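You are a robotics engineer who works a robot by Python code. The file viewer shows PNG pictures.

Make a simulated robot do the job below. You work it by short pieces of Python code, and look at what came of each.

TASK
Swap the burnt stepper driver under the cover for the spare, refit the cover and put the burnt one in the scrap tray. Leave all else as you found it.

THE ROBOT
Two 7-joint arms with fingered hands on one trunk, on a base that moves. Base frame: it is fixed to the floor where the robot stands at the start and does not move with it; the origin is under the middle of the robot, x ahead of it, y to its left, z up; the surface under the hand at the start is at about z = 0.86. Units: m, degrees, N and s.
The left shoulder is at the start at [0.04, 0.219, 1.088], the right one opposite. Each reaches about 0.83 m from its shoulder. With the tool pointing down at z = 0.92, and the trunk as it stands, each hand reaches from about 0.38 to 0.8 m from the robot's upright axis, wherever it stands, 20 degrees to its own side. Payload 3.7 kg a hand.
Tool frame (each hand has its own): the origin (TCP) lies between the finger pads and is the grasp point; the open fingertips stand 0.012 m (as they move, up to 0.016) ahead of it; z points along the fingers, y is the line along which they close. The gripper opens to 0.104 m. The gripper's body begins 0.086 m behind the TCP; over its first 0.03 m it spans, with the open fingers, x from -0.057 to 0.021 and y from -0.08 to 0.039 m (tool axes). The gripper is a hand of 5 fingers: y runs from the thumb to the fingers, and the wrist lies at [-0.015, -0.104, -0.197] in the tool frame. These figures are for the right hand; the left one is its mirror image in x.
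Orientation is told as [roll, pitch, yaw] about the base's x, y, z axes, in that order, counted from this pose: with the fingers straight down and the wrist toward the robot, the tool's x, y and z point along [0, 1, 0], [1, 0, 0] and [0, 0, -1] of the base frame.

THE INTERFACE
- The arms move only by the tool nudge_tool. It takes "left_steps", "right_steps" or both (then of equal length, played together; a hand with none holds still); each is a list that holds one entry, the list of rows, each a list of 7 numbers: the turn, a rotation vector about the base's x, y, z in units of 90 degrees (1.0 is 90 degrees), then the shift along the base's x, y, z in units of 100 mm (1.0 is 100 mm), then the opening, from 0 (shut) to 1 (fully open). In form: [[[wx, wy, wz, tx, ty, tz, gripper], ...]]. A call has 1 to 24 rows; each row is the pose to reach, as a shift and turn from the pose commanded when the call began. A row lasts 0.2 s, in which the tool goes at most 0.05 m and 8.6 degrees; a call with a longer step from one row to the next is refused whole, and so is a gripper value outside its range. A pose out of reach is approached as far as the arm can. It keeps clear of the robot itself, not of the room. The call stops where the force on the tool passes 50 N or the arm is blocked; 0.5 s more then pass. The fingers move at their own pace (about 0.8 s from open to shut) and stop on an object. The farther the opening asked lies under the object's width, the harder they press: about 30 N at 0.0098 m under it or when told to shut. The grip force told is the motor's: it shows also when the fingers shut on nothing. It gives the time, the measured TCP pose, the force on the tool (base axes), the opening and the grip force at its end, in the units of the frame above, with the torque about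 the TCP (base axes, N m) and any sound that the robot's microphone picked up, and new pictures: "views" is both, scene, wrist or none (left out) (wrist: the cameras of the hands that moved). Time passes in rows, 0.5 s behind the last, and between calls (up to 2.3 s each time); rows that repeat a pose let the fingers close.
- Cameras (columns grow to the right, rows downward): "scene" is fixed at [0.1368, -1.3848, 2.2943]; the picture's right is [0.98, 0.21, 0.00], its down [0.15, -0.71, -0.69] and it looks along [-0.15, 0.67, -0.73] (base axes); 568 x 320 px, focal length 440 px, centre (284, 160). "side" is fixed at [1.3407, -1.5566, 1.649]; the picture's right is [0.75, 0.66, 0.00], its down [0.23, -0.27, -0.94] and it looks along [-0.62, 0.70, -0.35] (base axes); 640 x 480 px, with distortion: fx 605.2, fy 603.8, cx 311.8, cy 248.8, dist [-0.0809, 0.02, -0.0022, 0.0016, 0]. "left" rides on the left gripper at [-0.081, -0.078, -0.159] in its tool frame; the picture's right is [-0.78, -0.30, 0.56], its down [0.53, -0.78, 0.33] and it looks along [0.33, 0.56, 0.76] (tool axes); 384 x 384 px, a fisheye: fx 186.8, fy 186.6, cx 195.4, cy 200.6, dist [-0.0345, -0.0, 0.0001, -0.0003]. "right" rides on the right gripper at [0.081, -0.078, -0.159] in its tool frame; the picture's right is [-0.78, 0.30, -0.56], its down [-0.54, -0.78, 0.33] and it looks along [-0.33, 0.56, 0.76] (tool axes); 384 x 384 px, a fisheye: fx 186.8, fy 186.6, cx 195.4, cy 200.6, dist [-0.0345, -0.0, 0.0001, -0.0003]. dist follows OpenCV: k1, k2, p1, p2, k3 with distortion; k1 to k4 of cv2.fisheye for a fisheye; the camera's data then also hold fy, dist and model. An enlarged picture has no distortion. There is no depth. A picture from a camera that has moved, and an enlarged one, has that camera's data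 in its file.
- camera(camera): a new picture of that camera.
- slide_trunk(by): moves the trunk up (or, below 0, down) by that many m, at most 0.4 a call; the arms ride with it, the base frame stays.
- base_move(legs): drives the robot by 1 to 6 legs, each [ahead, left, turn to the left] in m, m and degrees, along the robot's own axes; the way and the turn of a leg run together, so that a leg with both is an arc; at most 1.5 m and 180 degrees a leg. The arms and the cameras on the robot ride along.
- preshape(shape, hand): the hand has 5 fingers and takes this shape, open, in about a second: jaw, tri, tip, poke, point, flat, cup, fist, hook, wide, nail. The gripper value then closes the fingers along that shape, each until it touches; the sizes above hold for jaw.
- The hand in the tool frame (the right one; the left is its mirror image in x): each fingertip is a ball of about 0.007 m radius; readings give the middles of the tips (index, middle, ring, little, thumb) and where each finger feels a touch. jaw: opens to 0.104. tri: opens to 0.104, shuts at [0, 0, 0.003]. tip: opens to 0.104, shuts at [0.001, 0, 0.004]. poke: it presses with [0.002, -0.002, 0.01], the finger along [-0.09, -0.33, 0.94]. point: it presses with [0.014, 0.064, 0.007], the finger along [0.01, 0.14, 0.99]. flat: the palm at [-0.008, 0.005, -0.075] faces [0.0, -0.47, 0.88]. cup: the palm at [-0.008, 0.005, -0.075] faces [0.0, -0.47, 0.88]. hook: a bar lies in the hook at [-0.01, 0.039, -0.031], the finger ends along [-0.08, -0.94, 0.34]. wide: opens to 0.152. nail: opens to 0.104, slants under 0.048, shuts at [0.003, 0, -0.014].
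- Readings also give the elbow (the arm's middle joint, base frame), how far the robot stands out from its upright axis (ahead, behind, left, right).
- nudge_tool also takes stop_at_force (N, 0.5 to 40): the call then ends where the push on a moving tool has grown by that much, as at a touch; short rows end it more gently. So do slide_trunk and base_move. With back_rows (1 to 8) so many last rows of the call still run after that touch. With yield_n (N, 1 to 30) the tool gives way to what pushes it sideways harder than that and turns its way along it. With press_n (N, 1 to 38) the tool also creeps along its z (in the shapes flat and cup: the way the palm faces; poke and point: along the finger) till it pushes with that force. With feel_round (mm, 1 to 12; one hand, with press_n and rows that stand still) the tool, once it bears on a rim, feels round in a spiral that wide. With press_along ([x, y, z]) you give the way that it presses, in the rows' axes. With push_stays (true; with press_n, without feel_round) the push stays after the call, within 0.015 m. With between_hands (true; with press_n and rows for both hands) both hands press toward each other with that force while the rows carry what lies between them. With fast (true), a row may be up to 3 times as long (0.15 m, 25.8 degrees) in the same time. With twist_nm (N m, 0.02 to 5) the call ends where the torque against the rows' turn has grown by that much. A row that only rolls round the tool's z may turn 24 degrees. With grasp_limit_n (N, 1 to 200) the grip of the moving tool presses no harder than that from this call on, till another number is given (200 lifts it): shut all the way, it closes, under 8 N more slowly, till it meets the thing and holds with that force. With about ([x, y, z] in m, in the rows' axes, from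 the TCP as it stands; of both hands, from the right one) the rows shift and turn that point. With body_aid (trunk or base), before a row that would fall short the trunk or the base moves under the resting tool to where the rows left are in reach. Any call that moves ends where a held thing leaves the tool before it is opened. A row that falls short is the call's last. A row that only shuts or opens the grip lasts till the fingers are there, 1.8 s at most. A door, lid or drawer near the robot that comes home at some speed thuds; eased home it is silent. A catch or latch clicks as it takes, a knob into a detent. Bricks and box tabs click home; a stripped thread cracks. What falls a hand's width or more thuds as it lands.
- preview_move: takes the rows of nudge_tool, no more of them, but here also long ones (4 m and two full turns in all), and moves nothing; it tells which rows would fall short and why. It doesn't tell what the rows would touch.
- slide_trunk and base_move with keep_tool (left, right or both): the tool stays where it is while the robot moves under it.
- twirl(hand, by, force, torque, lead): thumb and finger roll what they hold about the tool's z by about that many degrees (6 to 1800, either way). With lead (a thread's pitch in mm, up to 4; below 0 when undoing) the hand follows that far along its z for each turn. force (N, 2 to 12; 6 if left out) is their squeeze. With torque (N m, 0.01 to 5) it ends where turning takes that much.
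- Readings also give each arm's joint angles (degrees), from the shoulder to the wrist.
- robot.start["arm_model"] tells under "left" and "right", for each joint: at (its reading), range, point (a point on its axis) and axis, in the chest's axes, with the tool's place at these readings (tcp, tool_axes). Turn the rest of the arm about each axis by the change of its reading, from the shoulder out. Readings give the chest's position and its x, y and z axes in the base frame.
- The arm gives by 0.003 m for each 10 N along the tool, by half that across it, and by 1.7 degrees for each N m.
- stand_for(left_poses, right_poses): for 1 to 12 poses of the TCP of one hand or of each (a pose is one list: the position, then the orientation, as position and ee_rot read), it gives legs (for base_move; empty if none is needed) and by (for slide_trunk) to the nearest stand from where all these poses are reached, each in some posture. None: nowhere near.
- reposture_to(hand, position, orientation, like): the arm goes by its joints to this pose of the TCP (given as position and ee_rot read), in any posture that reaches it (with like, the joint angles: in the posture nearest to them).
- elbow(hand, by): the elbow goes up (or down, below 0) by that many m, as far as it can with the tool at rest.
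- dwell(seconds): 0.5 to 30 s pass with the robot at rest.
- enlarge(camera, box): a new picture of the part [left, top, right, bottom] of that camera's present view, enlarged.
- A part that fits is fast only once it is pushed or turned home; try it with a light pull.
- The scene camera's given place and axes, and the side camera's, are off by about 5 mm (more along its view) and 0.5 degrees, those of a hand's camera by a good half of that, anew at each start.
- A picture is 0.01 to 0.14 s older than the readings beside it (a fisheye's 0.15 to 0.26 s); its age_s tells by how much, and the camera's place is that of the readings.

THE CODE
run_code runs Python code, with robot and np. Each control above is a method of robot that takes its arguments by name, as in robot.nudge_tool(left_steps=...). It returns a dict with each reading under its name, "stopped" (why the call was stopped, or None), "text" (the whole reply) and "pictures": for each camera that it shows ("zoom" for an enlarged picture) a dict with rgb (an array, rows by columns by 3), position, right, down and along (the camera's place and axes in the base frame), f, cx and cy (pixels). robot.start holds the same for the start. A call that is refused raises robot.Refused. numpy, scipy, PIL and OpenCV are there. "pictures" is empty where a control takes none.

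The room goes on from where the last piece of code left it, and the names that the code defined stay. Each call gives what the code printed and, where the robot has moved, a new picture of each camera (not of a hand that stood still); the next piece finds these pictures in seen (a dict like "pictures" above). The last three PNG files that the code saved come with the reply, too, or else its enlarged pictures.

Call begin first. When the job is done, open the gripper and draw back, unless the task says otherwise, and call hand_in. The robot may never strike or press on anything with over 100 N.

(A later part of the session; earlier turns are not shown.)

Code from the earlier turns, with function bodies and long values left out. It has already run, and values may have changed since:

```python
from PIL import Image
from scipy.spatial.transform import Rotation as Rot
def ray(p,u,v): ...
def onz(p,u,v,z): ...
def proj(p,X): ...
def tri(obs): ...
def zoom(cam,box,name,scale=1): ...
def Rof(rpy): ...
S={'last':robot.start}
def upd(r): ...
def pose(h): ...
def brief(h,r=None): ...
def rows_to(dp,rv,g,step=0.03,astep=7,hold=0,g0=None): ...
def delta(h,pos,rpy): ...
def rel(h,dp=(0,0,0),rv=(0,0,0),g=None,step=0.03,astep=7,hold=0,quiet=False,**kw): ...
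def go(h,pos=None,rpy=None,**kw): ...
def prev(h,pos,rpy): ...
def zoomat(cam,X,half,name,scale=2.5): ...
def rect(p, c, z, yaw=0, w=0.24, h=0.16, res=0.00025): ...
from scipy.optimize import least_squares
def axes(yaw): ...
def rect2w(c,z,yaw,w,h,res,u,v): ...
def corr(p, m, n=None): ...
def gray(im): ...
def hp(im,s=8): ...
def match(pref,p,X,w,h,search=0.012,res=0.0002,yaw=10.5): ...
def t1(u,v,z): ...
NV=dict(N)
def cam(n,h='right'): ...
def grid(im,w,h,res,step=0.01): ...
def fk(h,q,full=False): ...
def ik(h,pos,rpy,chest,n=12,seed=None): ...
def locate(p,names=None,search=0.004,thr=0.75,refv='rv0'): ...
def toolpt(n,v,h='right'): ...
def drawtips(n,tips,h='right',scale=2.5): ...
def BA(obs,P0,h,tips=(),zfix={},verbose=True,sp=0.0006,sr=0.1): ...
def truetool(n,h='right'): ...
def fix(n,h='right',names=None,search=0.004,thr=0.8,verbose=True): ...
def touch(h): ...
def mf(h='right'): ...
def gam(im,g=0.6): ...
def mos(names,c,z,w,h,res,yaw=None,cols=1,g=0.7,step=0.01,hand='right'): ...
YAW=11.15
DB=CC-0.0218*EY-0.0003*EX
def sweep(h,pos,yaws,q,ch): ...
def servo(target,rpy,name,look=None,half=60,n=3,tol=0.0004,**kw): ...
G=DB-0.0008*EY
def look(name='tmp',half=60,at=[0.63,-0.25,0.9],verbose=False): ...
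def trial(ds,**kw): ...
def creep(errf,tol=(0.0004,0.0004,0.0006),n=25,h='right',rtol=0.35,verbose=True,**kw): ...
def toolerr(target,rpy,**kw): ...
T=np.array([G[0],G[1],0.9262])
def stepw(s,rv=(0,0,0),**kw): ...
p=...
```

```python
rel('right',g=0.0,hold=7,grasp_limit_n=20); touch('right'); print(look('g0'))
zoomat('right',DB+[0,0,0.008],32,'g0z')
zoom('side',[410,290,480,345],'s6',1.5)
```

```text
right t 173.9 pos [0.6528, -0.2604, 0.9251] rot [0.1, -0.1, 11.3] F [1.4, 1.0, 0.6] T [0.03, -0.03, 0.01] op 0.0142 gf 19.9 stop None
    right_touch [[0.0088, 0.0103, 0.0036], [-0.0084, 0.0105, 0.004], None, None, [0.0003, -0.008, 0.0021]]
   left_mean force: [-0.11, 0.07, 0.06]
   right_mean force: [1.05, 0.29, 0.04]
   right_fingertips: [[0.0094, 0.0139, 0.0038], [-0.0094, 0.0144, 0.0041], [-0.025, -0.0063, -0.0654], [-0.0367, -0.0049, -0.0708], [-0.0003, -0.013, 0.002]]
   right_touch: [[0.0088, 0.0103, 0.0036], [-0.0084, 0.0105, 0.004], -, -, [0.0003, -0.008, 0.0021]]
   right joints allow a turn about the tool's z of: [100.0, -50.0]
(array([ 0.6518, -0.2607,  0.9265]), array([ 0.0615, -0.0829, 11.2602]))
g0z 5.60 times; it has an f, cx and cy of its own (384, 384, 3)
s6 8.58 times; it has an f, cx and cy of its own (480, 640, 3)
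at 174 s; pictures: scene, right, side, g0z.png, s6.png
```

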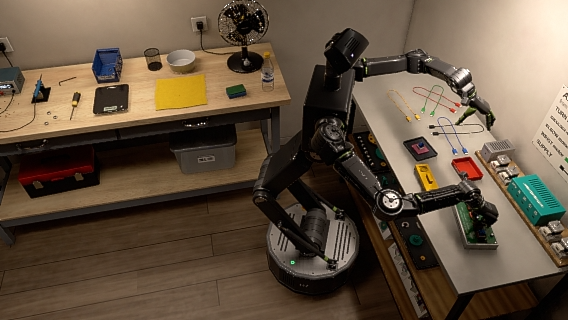

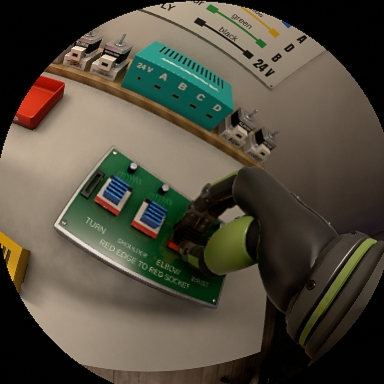

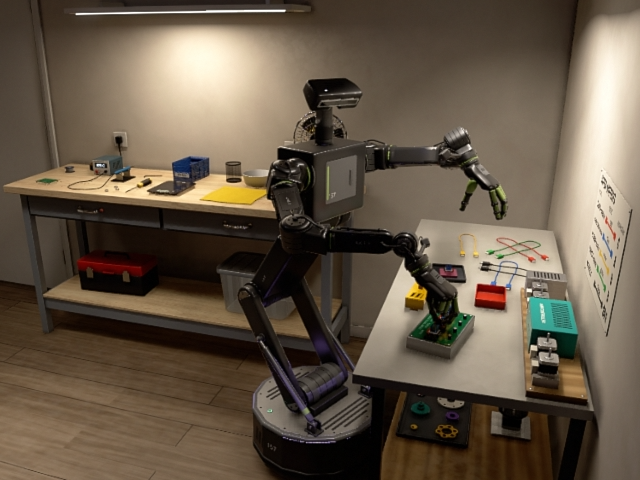

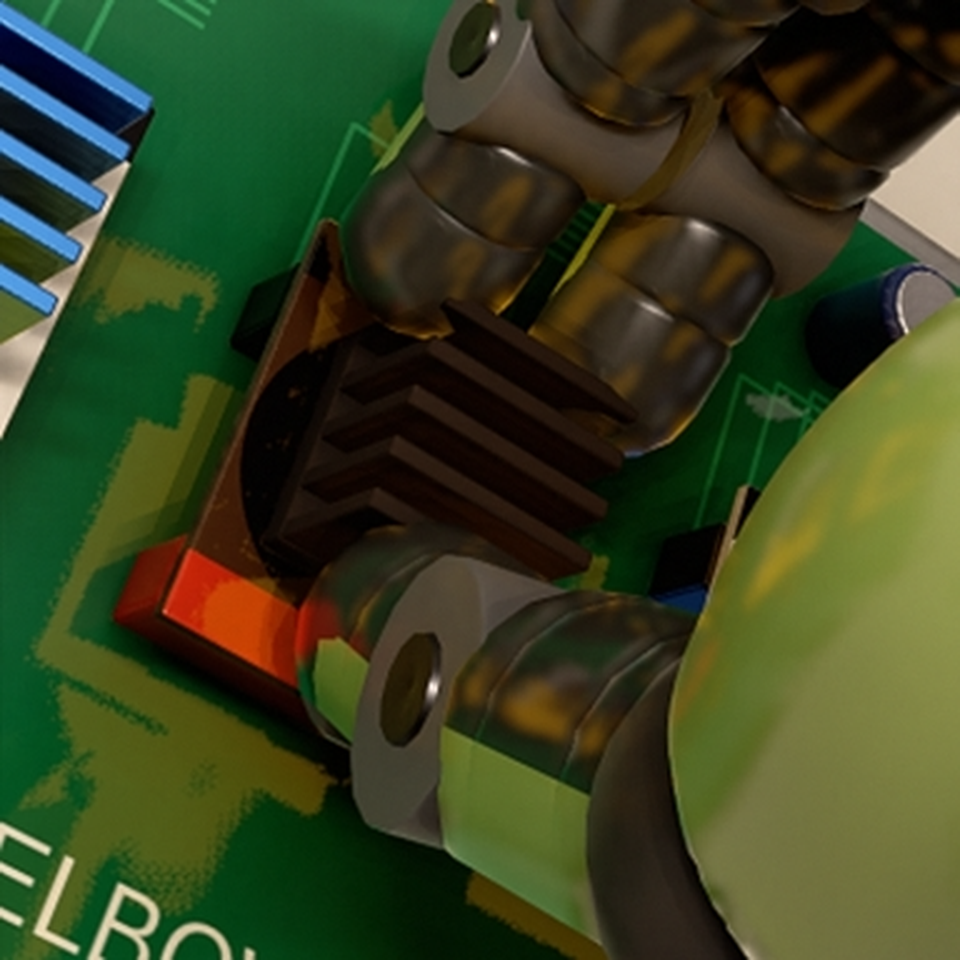

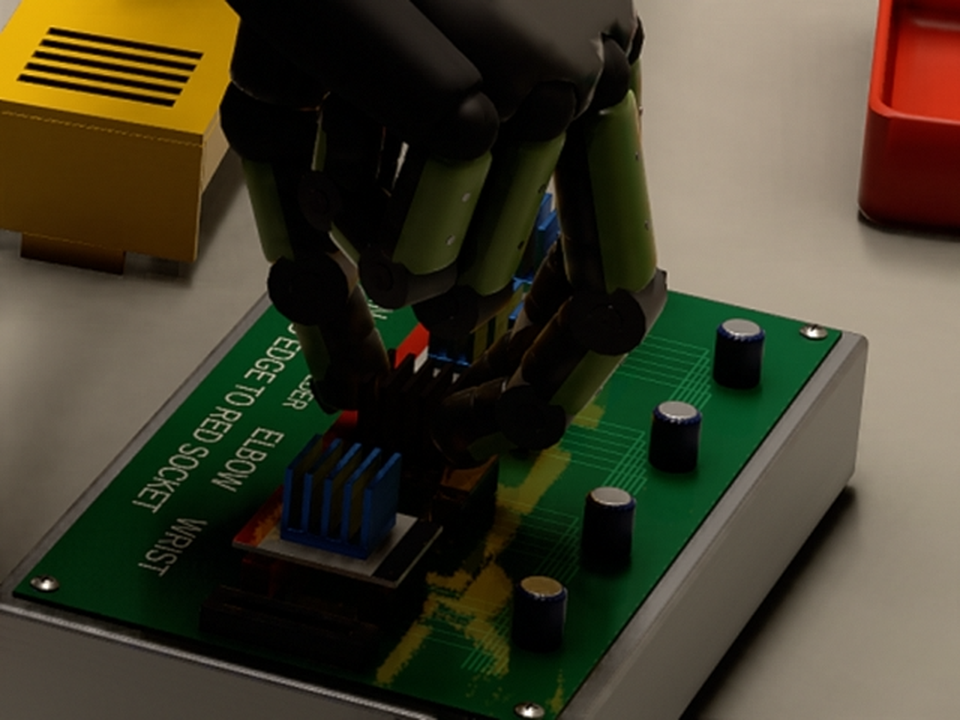

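```python
for i in range(7):
    r=rel('right',[0,0,0.002],hold=3); print('   mean',mf())
    if abs(mf()[2])>18: break
print(look('g1'))
zoomat('right',DB+[0,0,0.012],32,'g1z')
zoom('side',[410,290,480,345],'s6',1.5)
```

```text
right t 174.8 pos [0.6526, -0.2604, 0.9253] rot [0.1, -0.1, 11.3] F [3.1, 1.4, -3.1] T [0.04, -0.03, 0.03] op 0.0139 gf 19.9 stop None
    right_touch [[0.0091, 0.0098, 0.0037], [-0.0087, 0.0094, 0.004], None, None, [-0.0005, -0.0075, 0.0019]]
   mean [ 2.58  1.1  -1.88]
right t 175.7 pos [0.6517, -0.2611, 0.9251] rot [0.2, 0.1, 11.3] F [1.3, 2.1, -5.8] T [0.03, -0.03, 0.01] op 0.0138 gf 20.4 stop None
    right_touch [[0.0089, 0.0107, 0.0039], [-0.0093, 0.0101, 0.0036], None, None, [-0.0007, -0.0082, 0.0013]]
   mean [ 1.37  1.43 -5.26]
right t 176.6 pos [0.65, -0.2612, 0.9324] rot [0.2, 0.0, 11.3] F [-0.3, 0.2, -0.3] T [0.02, 0.01, 0.0] op 0.0136 gf 20.1 stop None
    right_touch [[0.0074, 0.0105, 0.0037], [-0.0082, 0.0087, 0.0051], None, None, [0.0002, -0.0088, 0.0035]]
    heard pop
   mean [-0.07  0.01  0.03]
right t 177.5 pos [0.6501, -0.2604, 0.9323] rot [0.2, 0.0, 11.3] F [0.1, -0.3, -0.5] T [0.0, 0.01, -0.01] op 0.0145 gf 19.7 stop None
    right_touch [[0.0081, 0.0095, 0.0034], [-0.0091, 0.0096, 0.0038], None, None, [0.0, -0.0078, 0.0016]]
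   mean [-0.27 -0.29 -0.32]
right t 178.4 pos [0.6509, -0.2613, 0.9359] rot [0.2, 0.0, 11.3] F [-0.2, -0.1, 0.3] T [-0.02, -0.01, -0.01] op 0.0143 gf 20.2 stop None
    right_touch [[0.0079, 0.0097, 0.0029], [-0.0088, 0.0097, 0.0036], None, None, [-0.0002, -0.0081, 0.0015]]
   mean [ 0.28 -0.21 -0.06]
right t 179.3 pos [0.6518, -0.2607, 0.9373] rot [0.2, 0.0, 11.3] F [0.0, -0.3, -0.7] T [0.0, 0.05, -0.01] op 0.0144 gf 20.2 stop None
    right_touch [[0.0082, 0.0102, 0.0026], [-0.0092, 0.0103, 0.0036], None, None, [-0.0006, -0.0081, 0.0012]]
   mean [ 0.2  -0.14 -0.15]
right t 180.2 pos [0.651, -0.2606, 0.94] rot [0.2, 0.0, 11.3] F [0.5, 0.4, 0.0] T [0.06, 0.01, 0.0] op 0.0144 gf 20.2 stop None
    right_touch [[0.0081, 0.01, 0.0031], [-0.0088, 0.0103, 0.0047], None, None, [-0.0016, -0.0077, 0.002]]
   mean [ 0.01 -0.22 -0.15]
(array([ 0.6509, -0.2608,  0.9416]), array([ 0.1674, -0.0029, 11.3172]))
g1z 5.58 times; it has an f, cx and cy of its own (384, 384, 3)
s6 8.58 times; it has an f, cx and cy of its own (480, 640, 3)
at 180 s; pictures: scene, right, side, g1z.png, s6.png
```

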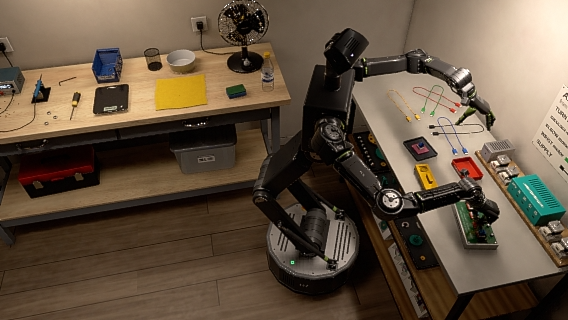

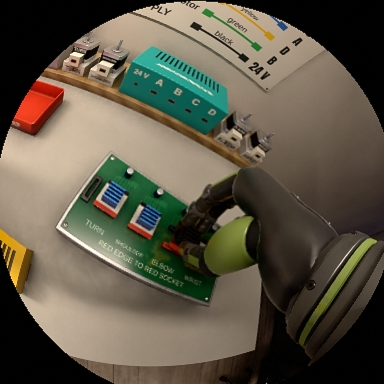

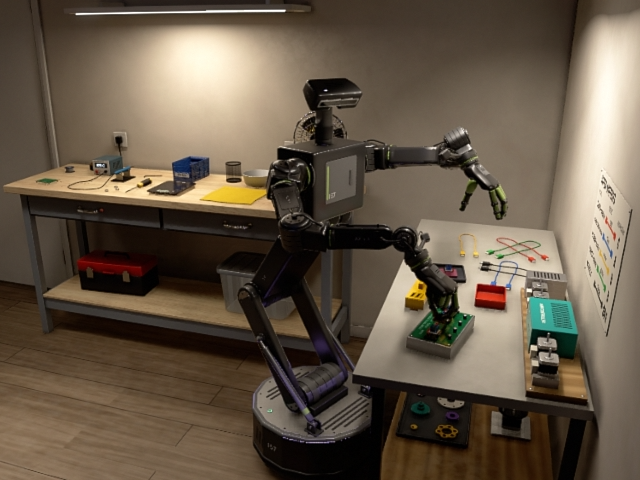

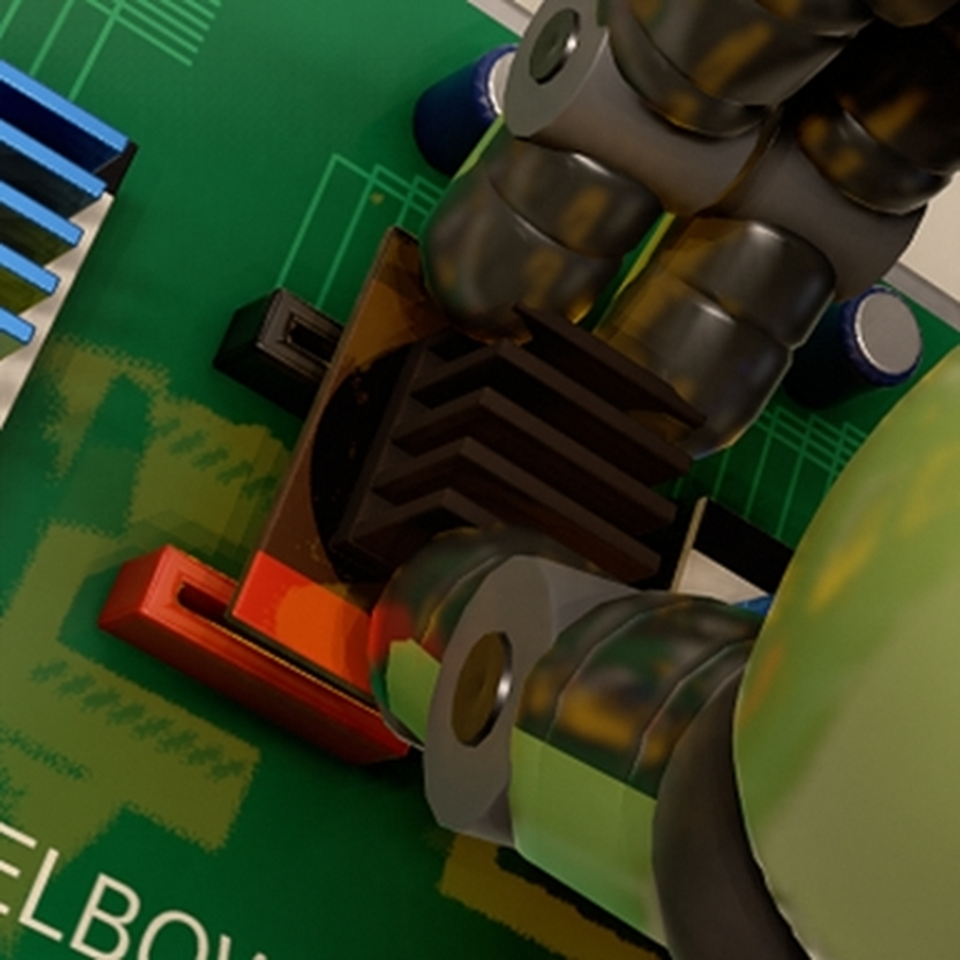

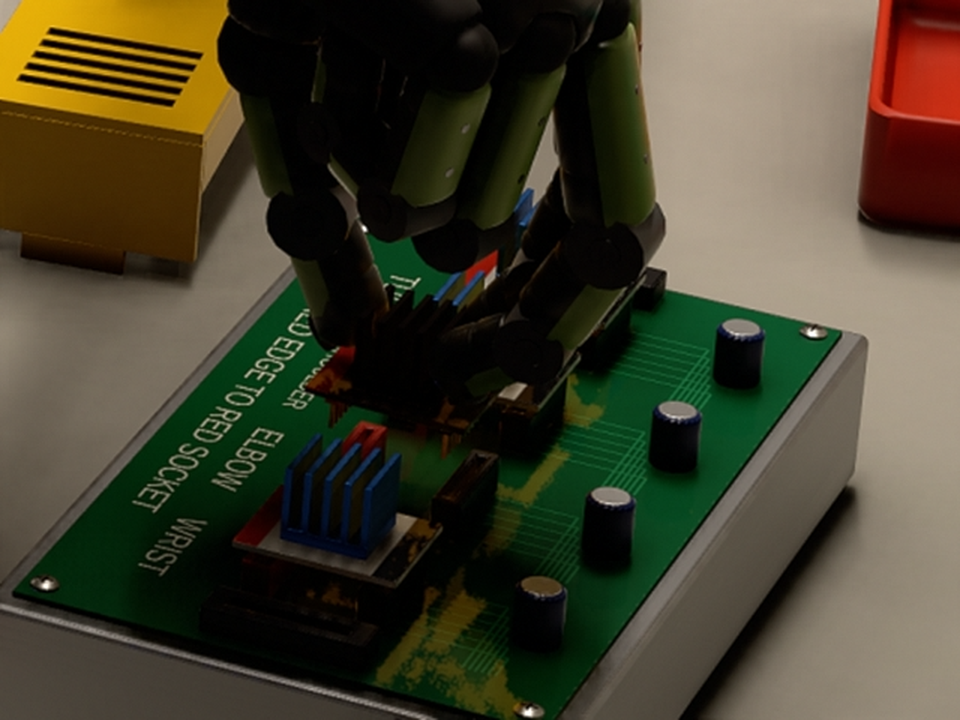

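```python
rel('right',[0,0,0.05],step=0.015)
go('right',[0.64,-0.345,0.99],[0,0,YAW],hold=2); upd(robot.dwell(seconds=0.6))
zoomat('right',[0.63,-0.25,0.9],55,'k0'); fix('k0')
zoomat('right',DB,30,'k0z'); NV['k0z']=NV['k0']
go('right',[0.665,-0.42,0.97],[0,0,YAW],hold=2)
go('right',[0.665,-0.42,0.90],[0,0,YAW],step=0.015,hold=2)
zoomat('side',[0.665,-0.42,0.89],22,'s6',1.5)
zoomat('side',DB,22,'s7',1.5)
```

```text
right t 181.4 pos [0.6515, -0.2612, 0.9896] rot [0.1, 0.0, 11.3] F [-0.6, -0.2, -0.2] T [0.01, 0.02, -0.01] op 0.0144 gf 20.3 stop None
    right_touch [[0.0078, 0.0096, 0.0025], [-0.009, 0.0096, 0.0036], None, None, [-0.0012, -0.0074, 0.0016]]
right t 182.6 pos [0.6366, -0.3475, 0.9858] rot [0.2, 0.1, 10.7] F [-0.3, 0.9, 0.1] T [0.05, 0.01, 0.01] op 0.0144 gf 20.0 stop None
    right_touch [[0.0075, 0.0098, 0.0029], [-0.009, 0.0105, 0.0043], None, None, [-0.001, -0.0075, 0.0024]]
k0 2.34 times; it has an f, cx and cy of its own (384, 384, 3)
k0 6 marks, corr [-0.1993  0.7337 -0.0462] [ 0.0185  0.0123 -0.0053] res 0.03604287162829678 tool [ 0.6362 -0.3469  0.9855] [ 0.22  0.11 10.69]
k0z 5.17 times; it has an f, cx and cy of its own (384, 384, 3)
right t 184.4 pos [0.6672, -0.4175, 0.9722] rot [-0.3, 0.2, 11.4] F [0.4, 0.4, 0.0] T [-0.04, -0.01, 0.0] op 0.0144 gf 20.1 stop None
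    right_touch [[0.0084, 0.0102, 0.0033], [-0.0095, 0.0099, 0.0044], None, None, [-0.0011, -0.0083, 0.0016]]
right t 186.1 pos [0.6645, -0.419, 0.8989] rot [-0.1, -0.2, 11.2] F [-0.5, -0.3, 0.2] T [-0.01, -0.02, 0.0] op 0.0144 gf 20.2 stop None
    right_touch [[0.008, 0.0103, 0.0025], [-0.0087, 0.01, 0.0039], None, None, [-0.0008, -0.0077, 0.0021]]
s6 10.70 times; it has an f, cx and cy of its own (480, 640, 3)
s7 10.70 times; it has an f, cx and cy of its own (480, 640, 3)
at 186 s; pictures: scene, right, side, k0z.png, s6.png, s7.png
```

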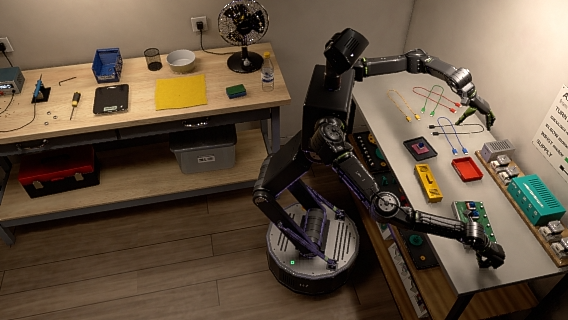

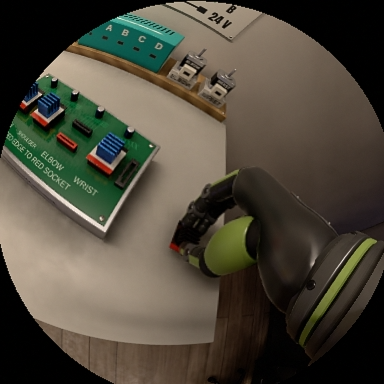

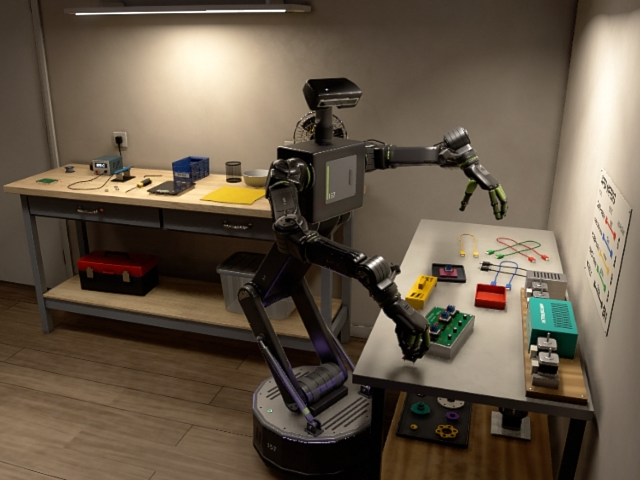

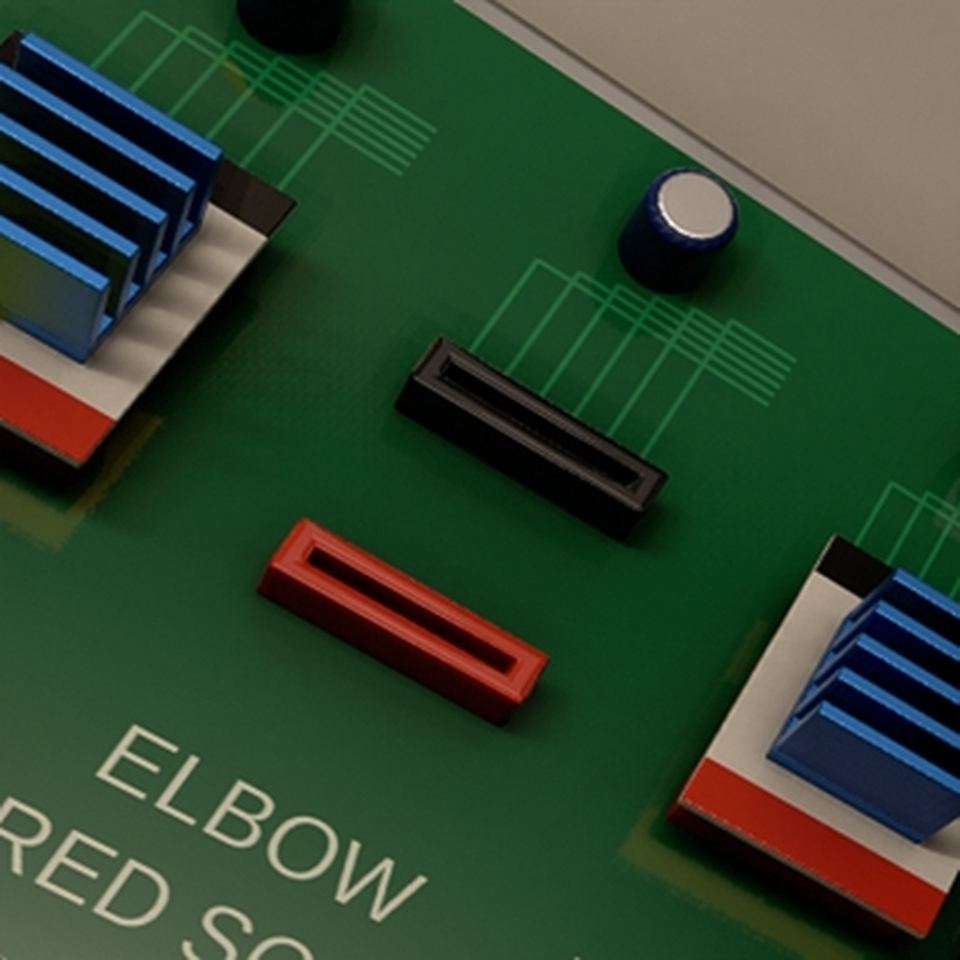

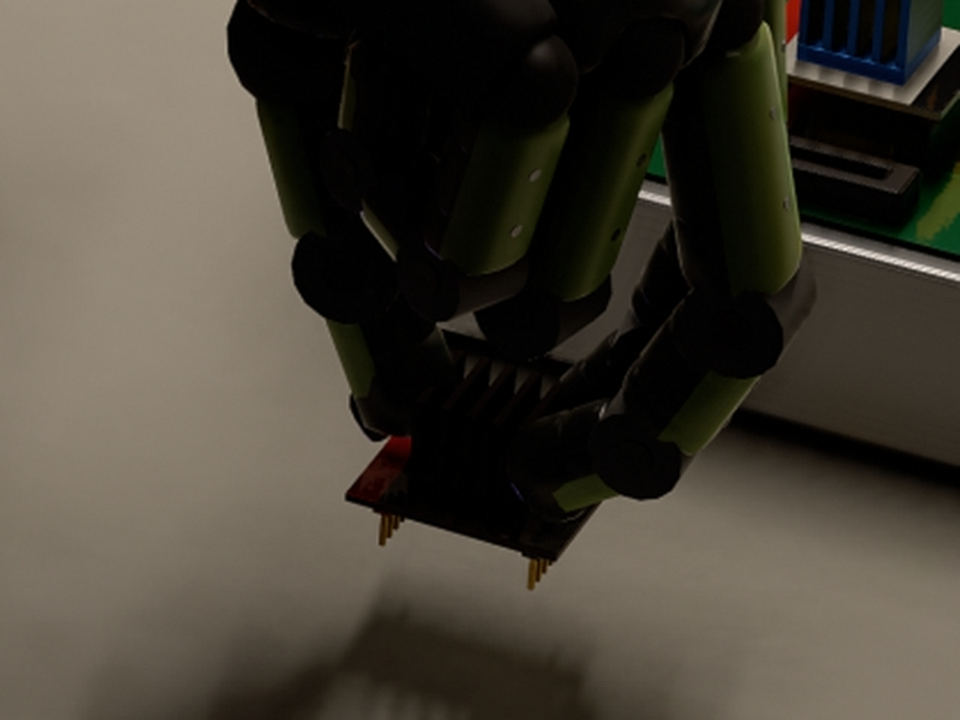

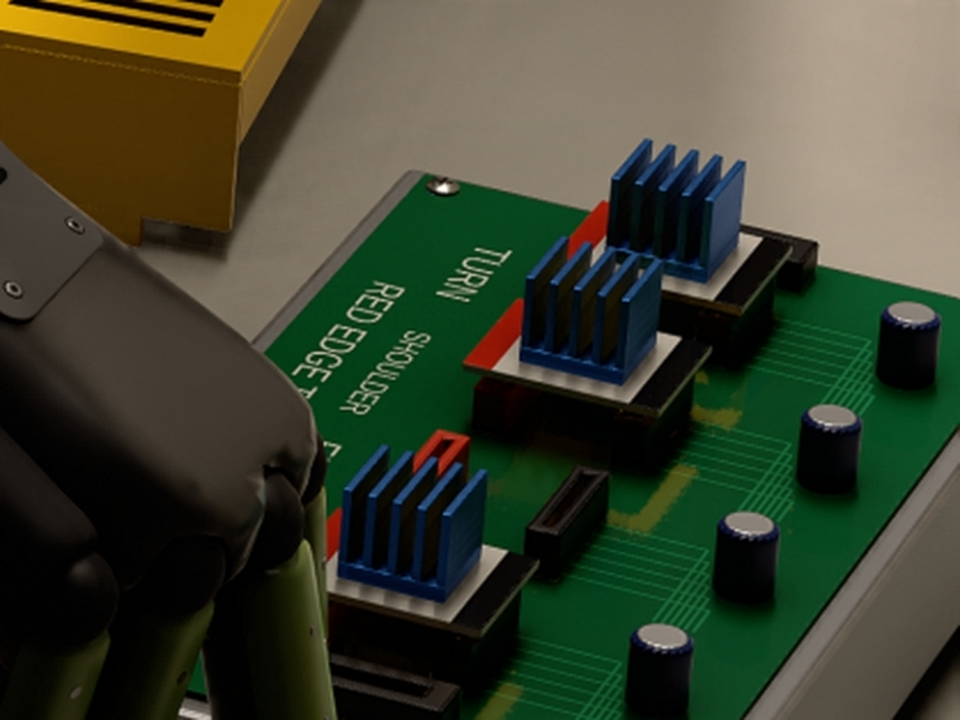

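```python
r=rel('right',[0,0,-0.024],step=0.001,stop_at_force=2.5)
r=rel('right',hold=3); print(mf())
BURNT_TCP=pose('right')
rel('right',g=0.33,hold=4)
rel('right',[0,0,0.04],step=0.01,hold=2); upd(robot.dwell(seconds=0.6))
zoomat('side',[0.665,-0.42,0.89],25,'s6',1.5)
zoomat('right',[0.665,-0.42,0.87],30,'b0')
rel('right',[0,0,0.09])
Image.fromarray(mos(['k0z'],DB,[0.906,0.908],0.06,0.05,0.0001,cols=2,step=0.005)).save('a.png')
```

```text
right t 190.8 pos [0.6675, -0.4201, 0.8852] rot [-0.1, -0.1, 11.2] F [0.1, 0.8, 0.6] T [0.03, -0.02, -0.02] op 0.0141 gf 19.3 stop stopped in row 21 (right hand): the force on the tool changed by as much as was asked; the commanded pose now lies on the row's line, as far along as the tool got
    right_touch [[0.0073, 0.0087, 0.0034], [-0.0081, 0.0089, 0.0028], None, None, [-0.0001, -0.009, 0.0032]]
right t 191.7 pos [0.6671, -0.4202, 0.8852] rot [-0.1, -0.2, 11.2] F [-0.2, -0.2, 0.7] T [0.01, -0.02, 0.03] op 0.0141 gf 19.6 stop None
    right_touch [[0.0085, 0.0092, 0.0037], [-0.0082, 0.0087, 0.0036], None, None, [0.001, -0.0084, 0.0027]]
[-0.05 -0.01  0.41]
right t 193.7 pos [0.6671, -0.4201, 0.8851] rot [-0.1, -0.2, 11.2] F [0.7, 0.7, -0.2] T [0.02, 0.01, -0.01] op 0.0353 gf 0.0 stop None
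right t 195.1 pos [0.6656, -0.42, 0.9232] rot [0.0, 0.0, 10.8] F [0.6, -0.5, 0.1] T [-0.01, -0.02, 0.01] op 0.0352 gf 0.2 stop None
s6 9.42 times; it has an f, cx and cy of its own (480, 640, 3)
b0 5.71 times; it has an f, cx and cy of its own (384, 384, 3)
right t 196.9 pos [0.6675, -0.4205, 1.0143] rot [0.0, 0.0, 10.8] F [-0.5, -0.2, 0.2] T [0.01, 0.02, -0.02] op 0.0352 gf 0.0 stop None
at 197 s; pictures: scene, right, side, s6.png, b0.png, a.png
```

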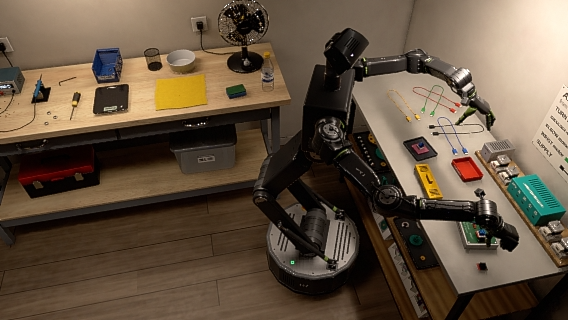

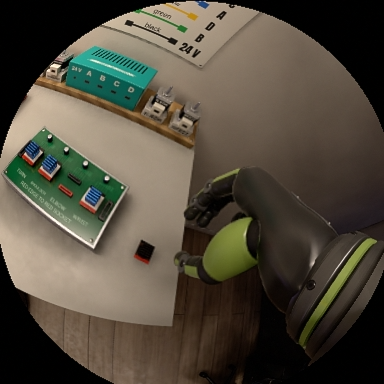

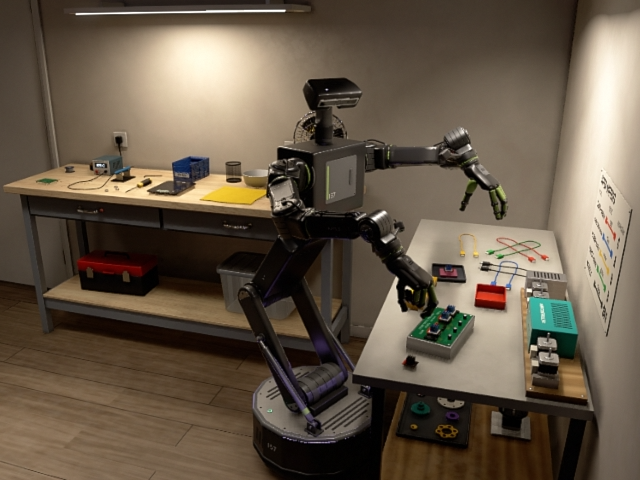

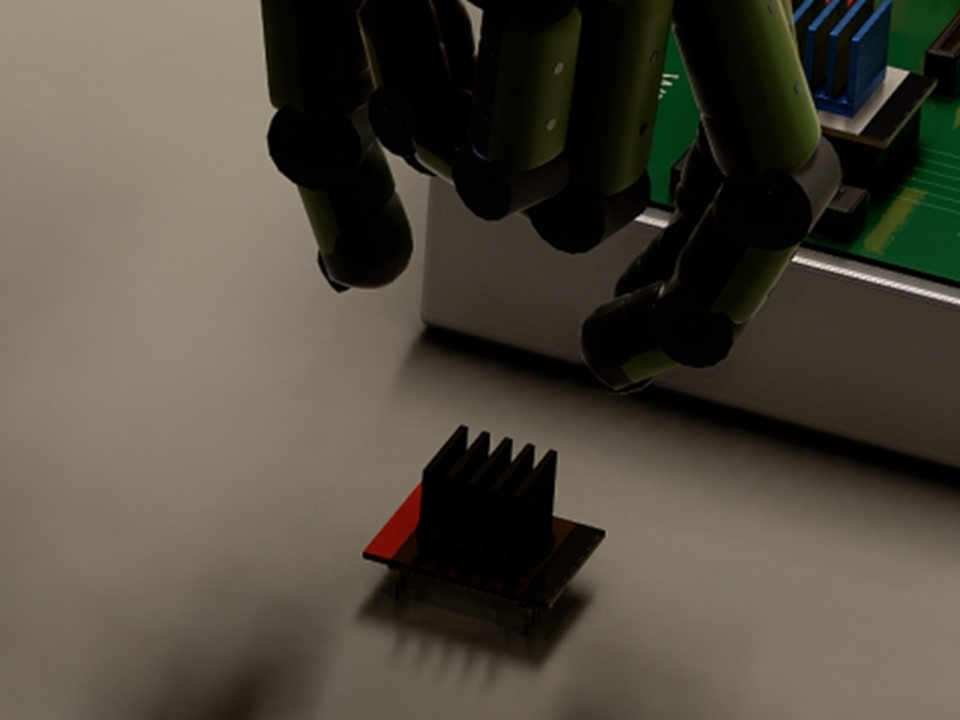

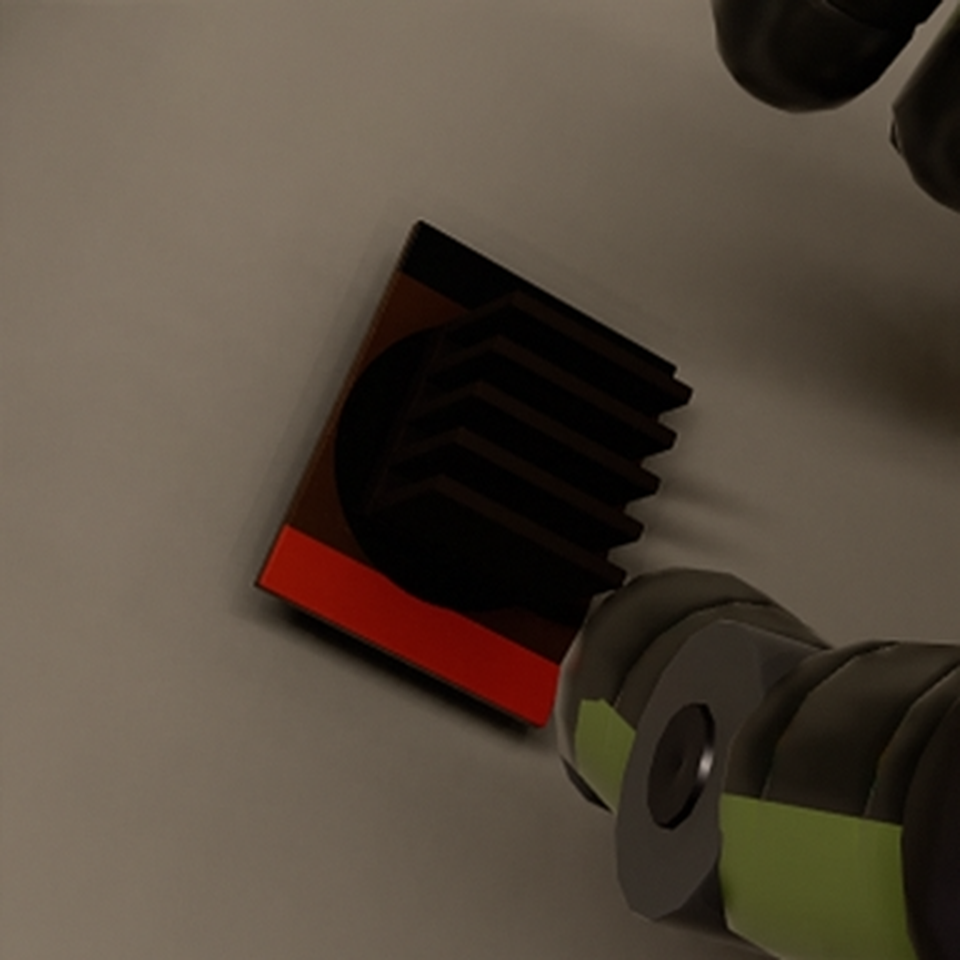

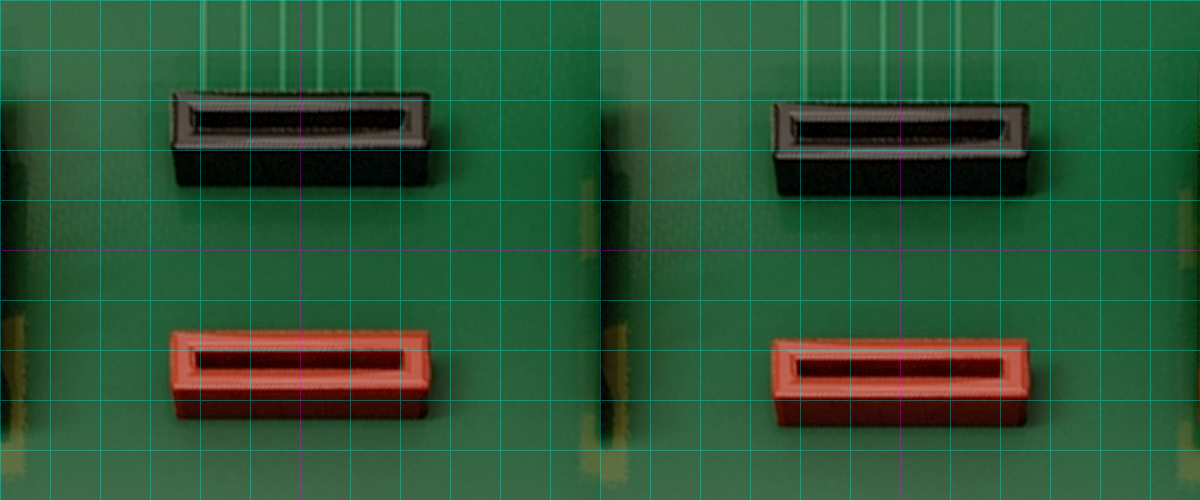

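```python
prev('left',[0.45,0.45,1.15],[0,0,10])
go('left',[0.45,0.45,1.15],[0,0,10]); print(S['last']['left_joint angles'])
prev('right',[0.43,0.13,1.0],[0,0,40])
go('right',[0.55,-0.15,1.03],[0,0,25])
go('right',[0.43,0.11,0.98],[0,0,40],hold=2); upd(robot.dwell(seconds=0.6)); print(S['last']['right_joint angles'])
SP=np.array([0.447,0.155,0.89])
zoomat('right',SP,32,'p0')
go('right',[0.46,0.13,0.96],[0,0,105],hold=2); upd(robot.dwell(seconds=0.6)); print(S['last']['right_joint angles'])
zoomat('right',SP,32,'p1')
```

```text
every row is in reach
left fingertips at the last pose, as now bent (base frame): [[0.506, 0.456, 1.148], [0.504, 0.473, 1.147], [0.502, 0.49, 1.151], [0.496, 0.504, 1.17], [0.389, 0.441, 1.149]]
left t 201.0 pos [0.4469, 0.4529, 1.1521] rot [-0.1, -0.1, 10.1] F [0.4, -0.3, 0.1] T [0.02, 0.0, 0.03] op 0.1036 gf 0.1 stop None
[89.6, 83.0, -59.7, 104.2, -101.4, 86.6, -151.1]
every row is in reach
right fingertips at the last pose, as now bent (base frame): [[0.442, 0.151, 0.996], [0.453, 0.138, 0.996], [0.44, 0.105, 1.055], [0.447, 0.096, 1.062], [0.411, 0.112, 0.997]]
right t 203.5 pos [0.551, -0.1502, 1.0298] rot [0.2, 0.0, 25.1] F [-0.3, -0.2, 0.6] T [0.0, 0.0, -0.01] op 0.0352 gf 0.0 stop None
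right t 206.8 pos [0.4286, 0.1085, 0.9852] rot [-0.1, 0.0, 39.8] F [-0.1, 0.5, 0.1] T [-0.03, 0.0, 0.02] op 0.0352 gf 0.0 stop None
[75.6, 10.7, -78.0, 105.7, 49.5, -79.3, 51.9]
p0 5.51 times; it has an f, cx and cy of its own (384, 384, 3)
right t 209.9 pos [0.4606, 0.1312, 0.955] rot [0.4, -0.5, 105.6] F [0.4, -0.2, 0.6] T [-0.02, -0.01, 0.01] op 0.0352 gf 0.1 stop None
[74.0, 2.8, -72.5, 68.6, 95.2, -72.0, -45.9]
p1 5.58 times; it has an f, cx and cy of its own (384, 384, 3)
at 211 s; pictures: scene, right, left, side, p0.png, p1.png
```

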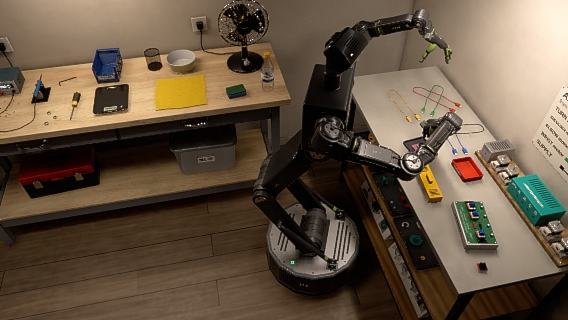

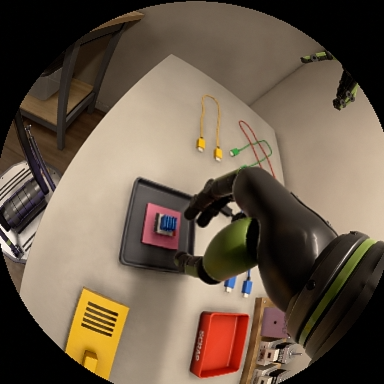

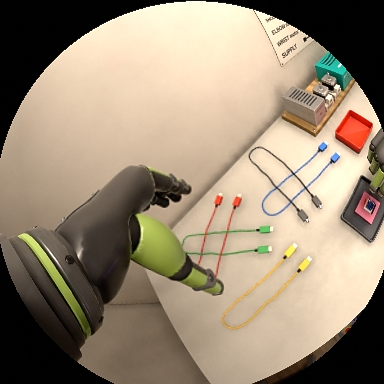

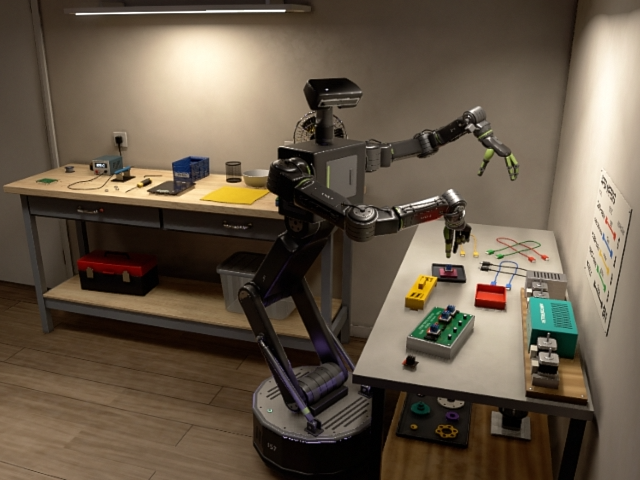

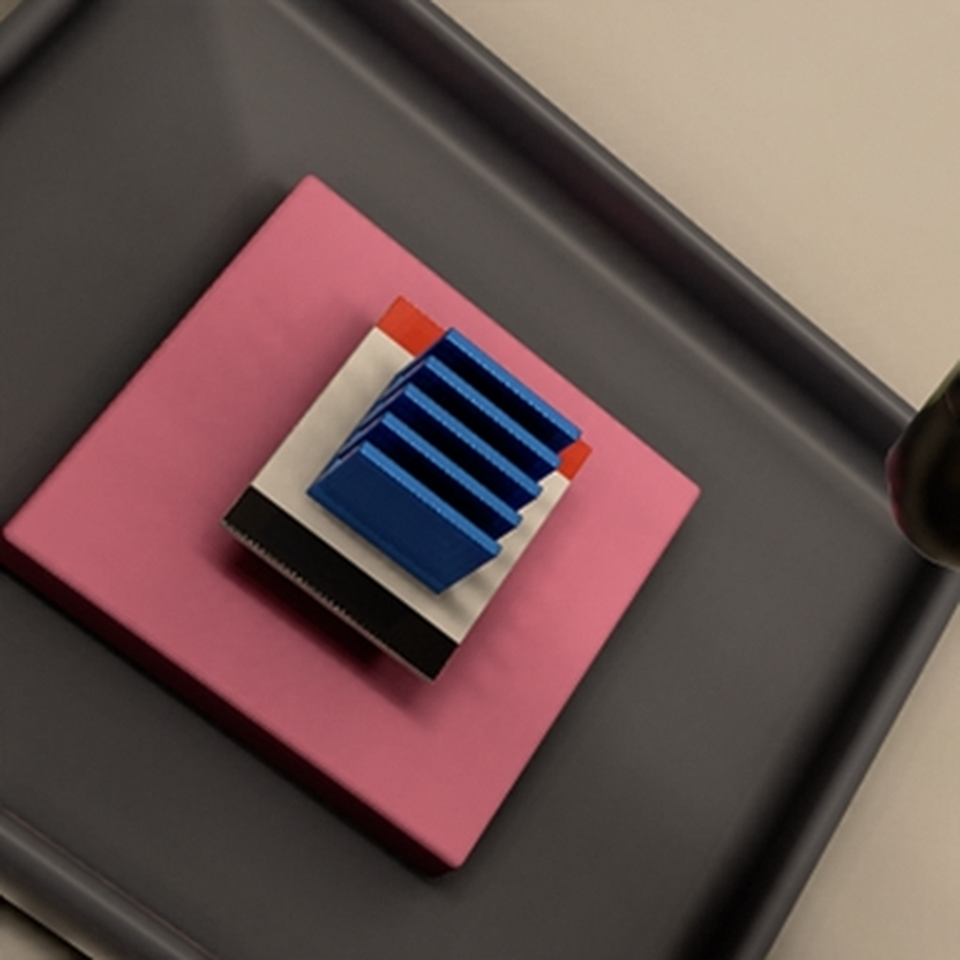

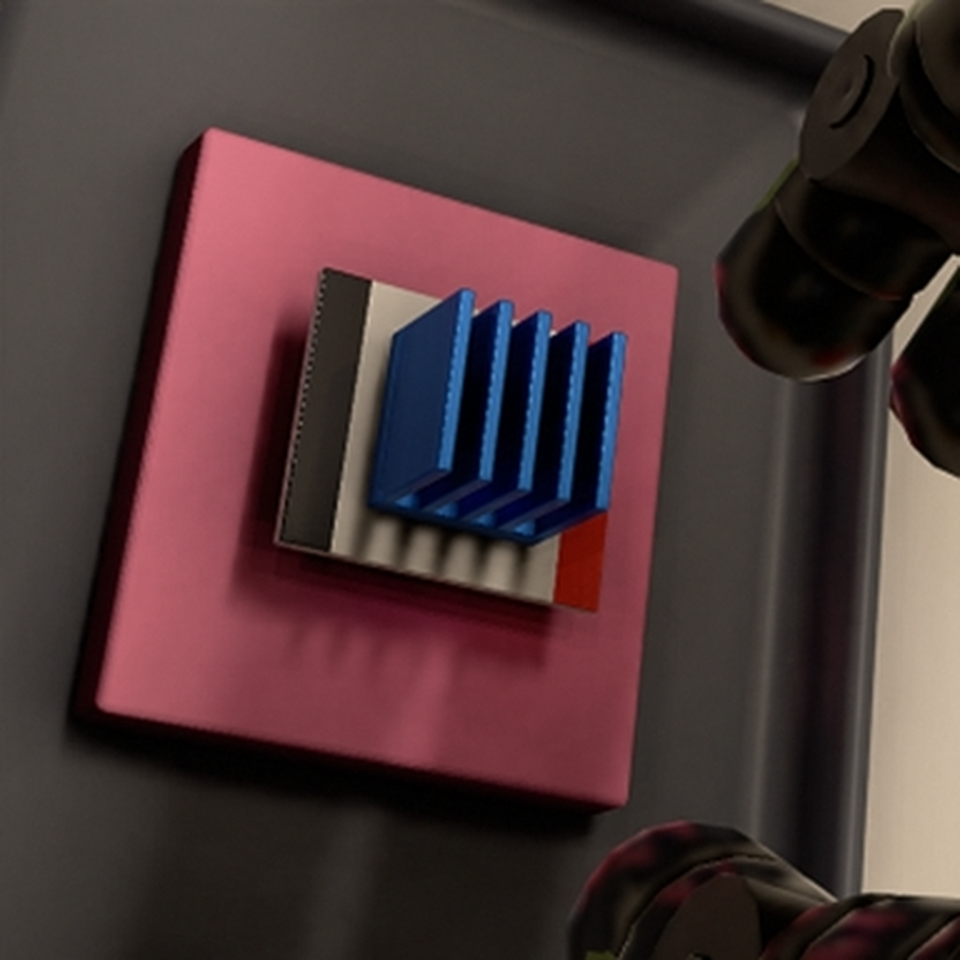

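```python
HS=0.016
def Tm(p,rpy):
    T=np.eye(4); T[:3,:3]=Rot.from_euler('xyz',rpy,degrees=True).as_matrix(); T[:3,3]=p; return T
def ap(T,v): return T[:3,:3]@np.array(v,float)+T[:3,3]
def dec(T): return T[:3,3].copy(),Rot.from_matrix(T[:3,:3]).as_euler('xyz',degrees=True)
def fitobj(pts,T0,level=True,scale=2.5,verbose=True):
    """pts: (camera, model point in mm, pixel in the saved picture)"""
    p0,e0=dec(T0)
    def f(x):
        T=Tm(x[:3],x[3:]); r=[(proj(c,ap(T,np.array(v)/1000))*scale-np.array(uv)) for c,v,uv in pts]
        r.append(x[3:5]*(20 if level else 0.01)); return np.concatenate(r)
    s=least_squares(f,np.concatenate([p0,e0]),x_scale=[.001]*3+[1]*3,loss='soft_l1',f_scale=2)
    if verbose: print(s.x[:3],s.x[3:].round(2),'res',np.round(s.fun[:-2],1))
    return Tm(s.x[:3],s.x[3:])
c0,c1=cam('p0'),cam('p1')
A=[(c0,(17,-14,0),(224,520)),(c0,(17,14,0),(434,677)),(c0,(-17,-14,0),(400,296)),(c0,(-17,14,0),(592,449)),
   (c0,(9,-9,16),(362,448)),(c0,(9,9,16),(497,556)),(c0,(-9,-9,16),(453,329)),(c0,(-9,9,16),(581,433))]
Bp=[(c1,(17,-14,0),(326,268)),(c1,(17,14,0),(280,541)),(c1,(-17,14,0),(598,611)),
   (c1,(9,-9,16),(464,288)),(c1,(9,9,16),(440,468)),(c1,(-9,-9,16),(627,335)),(c1,(-9,9,16),(609,511))]
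T0=Tm([0.447,0.155,0.88],[0,0,210])
fitobj(A,T0); fitobj(Bp,T0); fitobj(Bp,T0,level=False); TS=fitobj(A+Bp,T0)
for (a,b) in [((224,520),(326,268)),((434,677),(280,541)),((592,449),(598,611)),((362,448),(464,288)),((497,556),(440,468)),((453,329),(627,335)),((581,433),(609,511)),((457,866),(100,708)),((700,489),(628,805))]:
    X,r=tri([(c0,a[0]/2.5,a[1]/2.5),(c1,b[0]/2.5,b[1]/2.5)]); print(ap(np.linalg.inv(TS),X)*1000,r)
```

```text
[0.4464 0.1601 0.8777] [  -0.01   -0.01 -147.7 ] res [ 1.8 -0.4  0.4  0.8  1.2  0.4 -0.7  0.2 -2.2  1.8 -1.2 -0.1 -0.3 -1.3
  0.9 -1.3]
[0.445  0.1628 0.879 ] [   0.     -0.01 -147.67] res [ 0.  -0.1  1.6 -0.5 -0.1  0.6 -1.1  0.1 -1.8  0.4  0.8 -0.   0.4 -0.4]
[0.445  0.1628 0.879 ] [   0.07   -0.37 -147.59] res [-0.4 -0.2  1.7 -0.5 -0.8  0.6 -0.7  0.1 -0.9  0.4  0.7  0.   0.7 -0.4]
[0.4438 0.1597 0.8838] [  -0.     -0.02 -147.38] res [ -1.5  -4.2   2.8  -0.3   0.7  -9.2   3.7  -6.8  -2.5  -4.3   2.3  -4.2
   0.8 -10.6   5.5  -8.7 -10.3  -2.5  -8.9   3.9  -2.7   4.6  -8.3  -2.2
  -8.8   2.7  -2.2  -2.   -2.3   1.9]
[ 16.7334 -13.7014   0.3609] [0.0006, 0.0006]
[16.8418 13.6766  0.3351] [0.0005, 0.0005]
[-16.134   13.9043   0.9435] [0.0006, 0.0006]
[ 8.9194 -8.6297 16.5416] [0.0005, 0.0005]
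[ 9.1156  8.9237 16.5781] [0.0006, 0.0006]
[-8.3513 -8.4753 16.4833] [0.0006, 0.0006]
[-8.3973  9.0016 16.1844] [0.0007, 0.0007]
[27.7531 29.3045 -9.9672] [0.0007, 0.0007]
[-26.8686  29.5777  -9.3948] [0.0006, 0.0006]
at 211 s; pictures: none, as the robot has not moved
```

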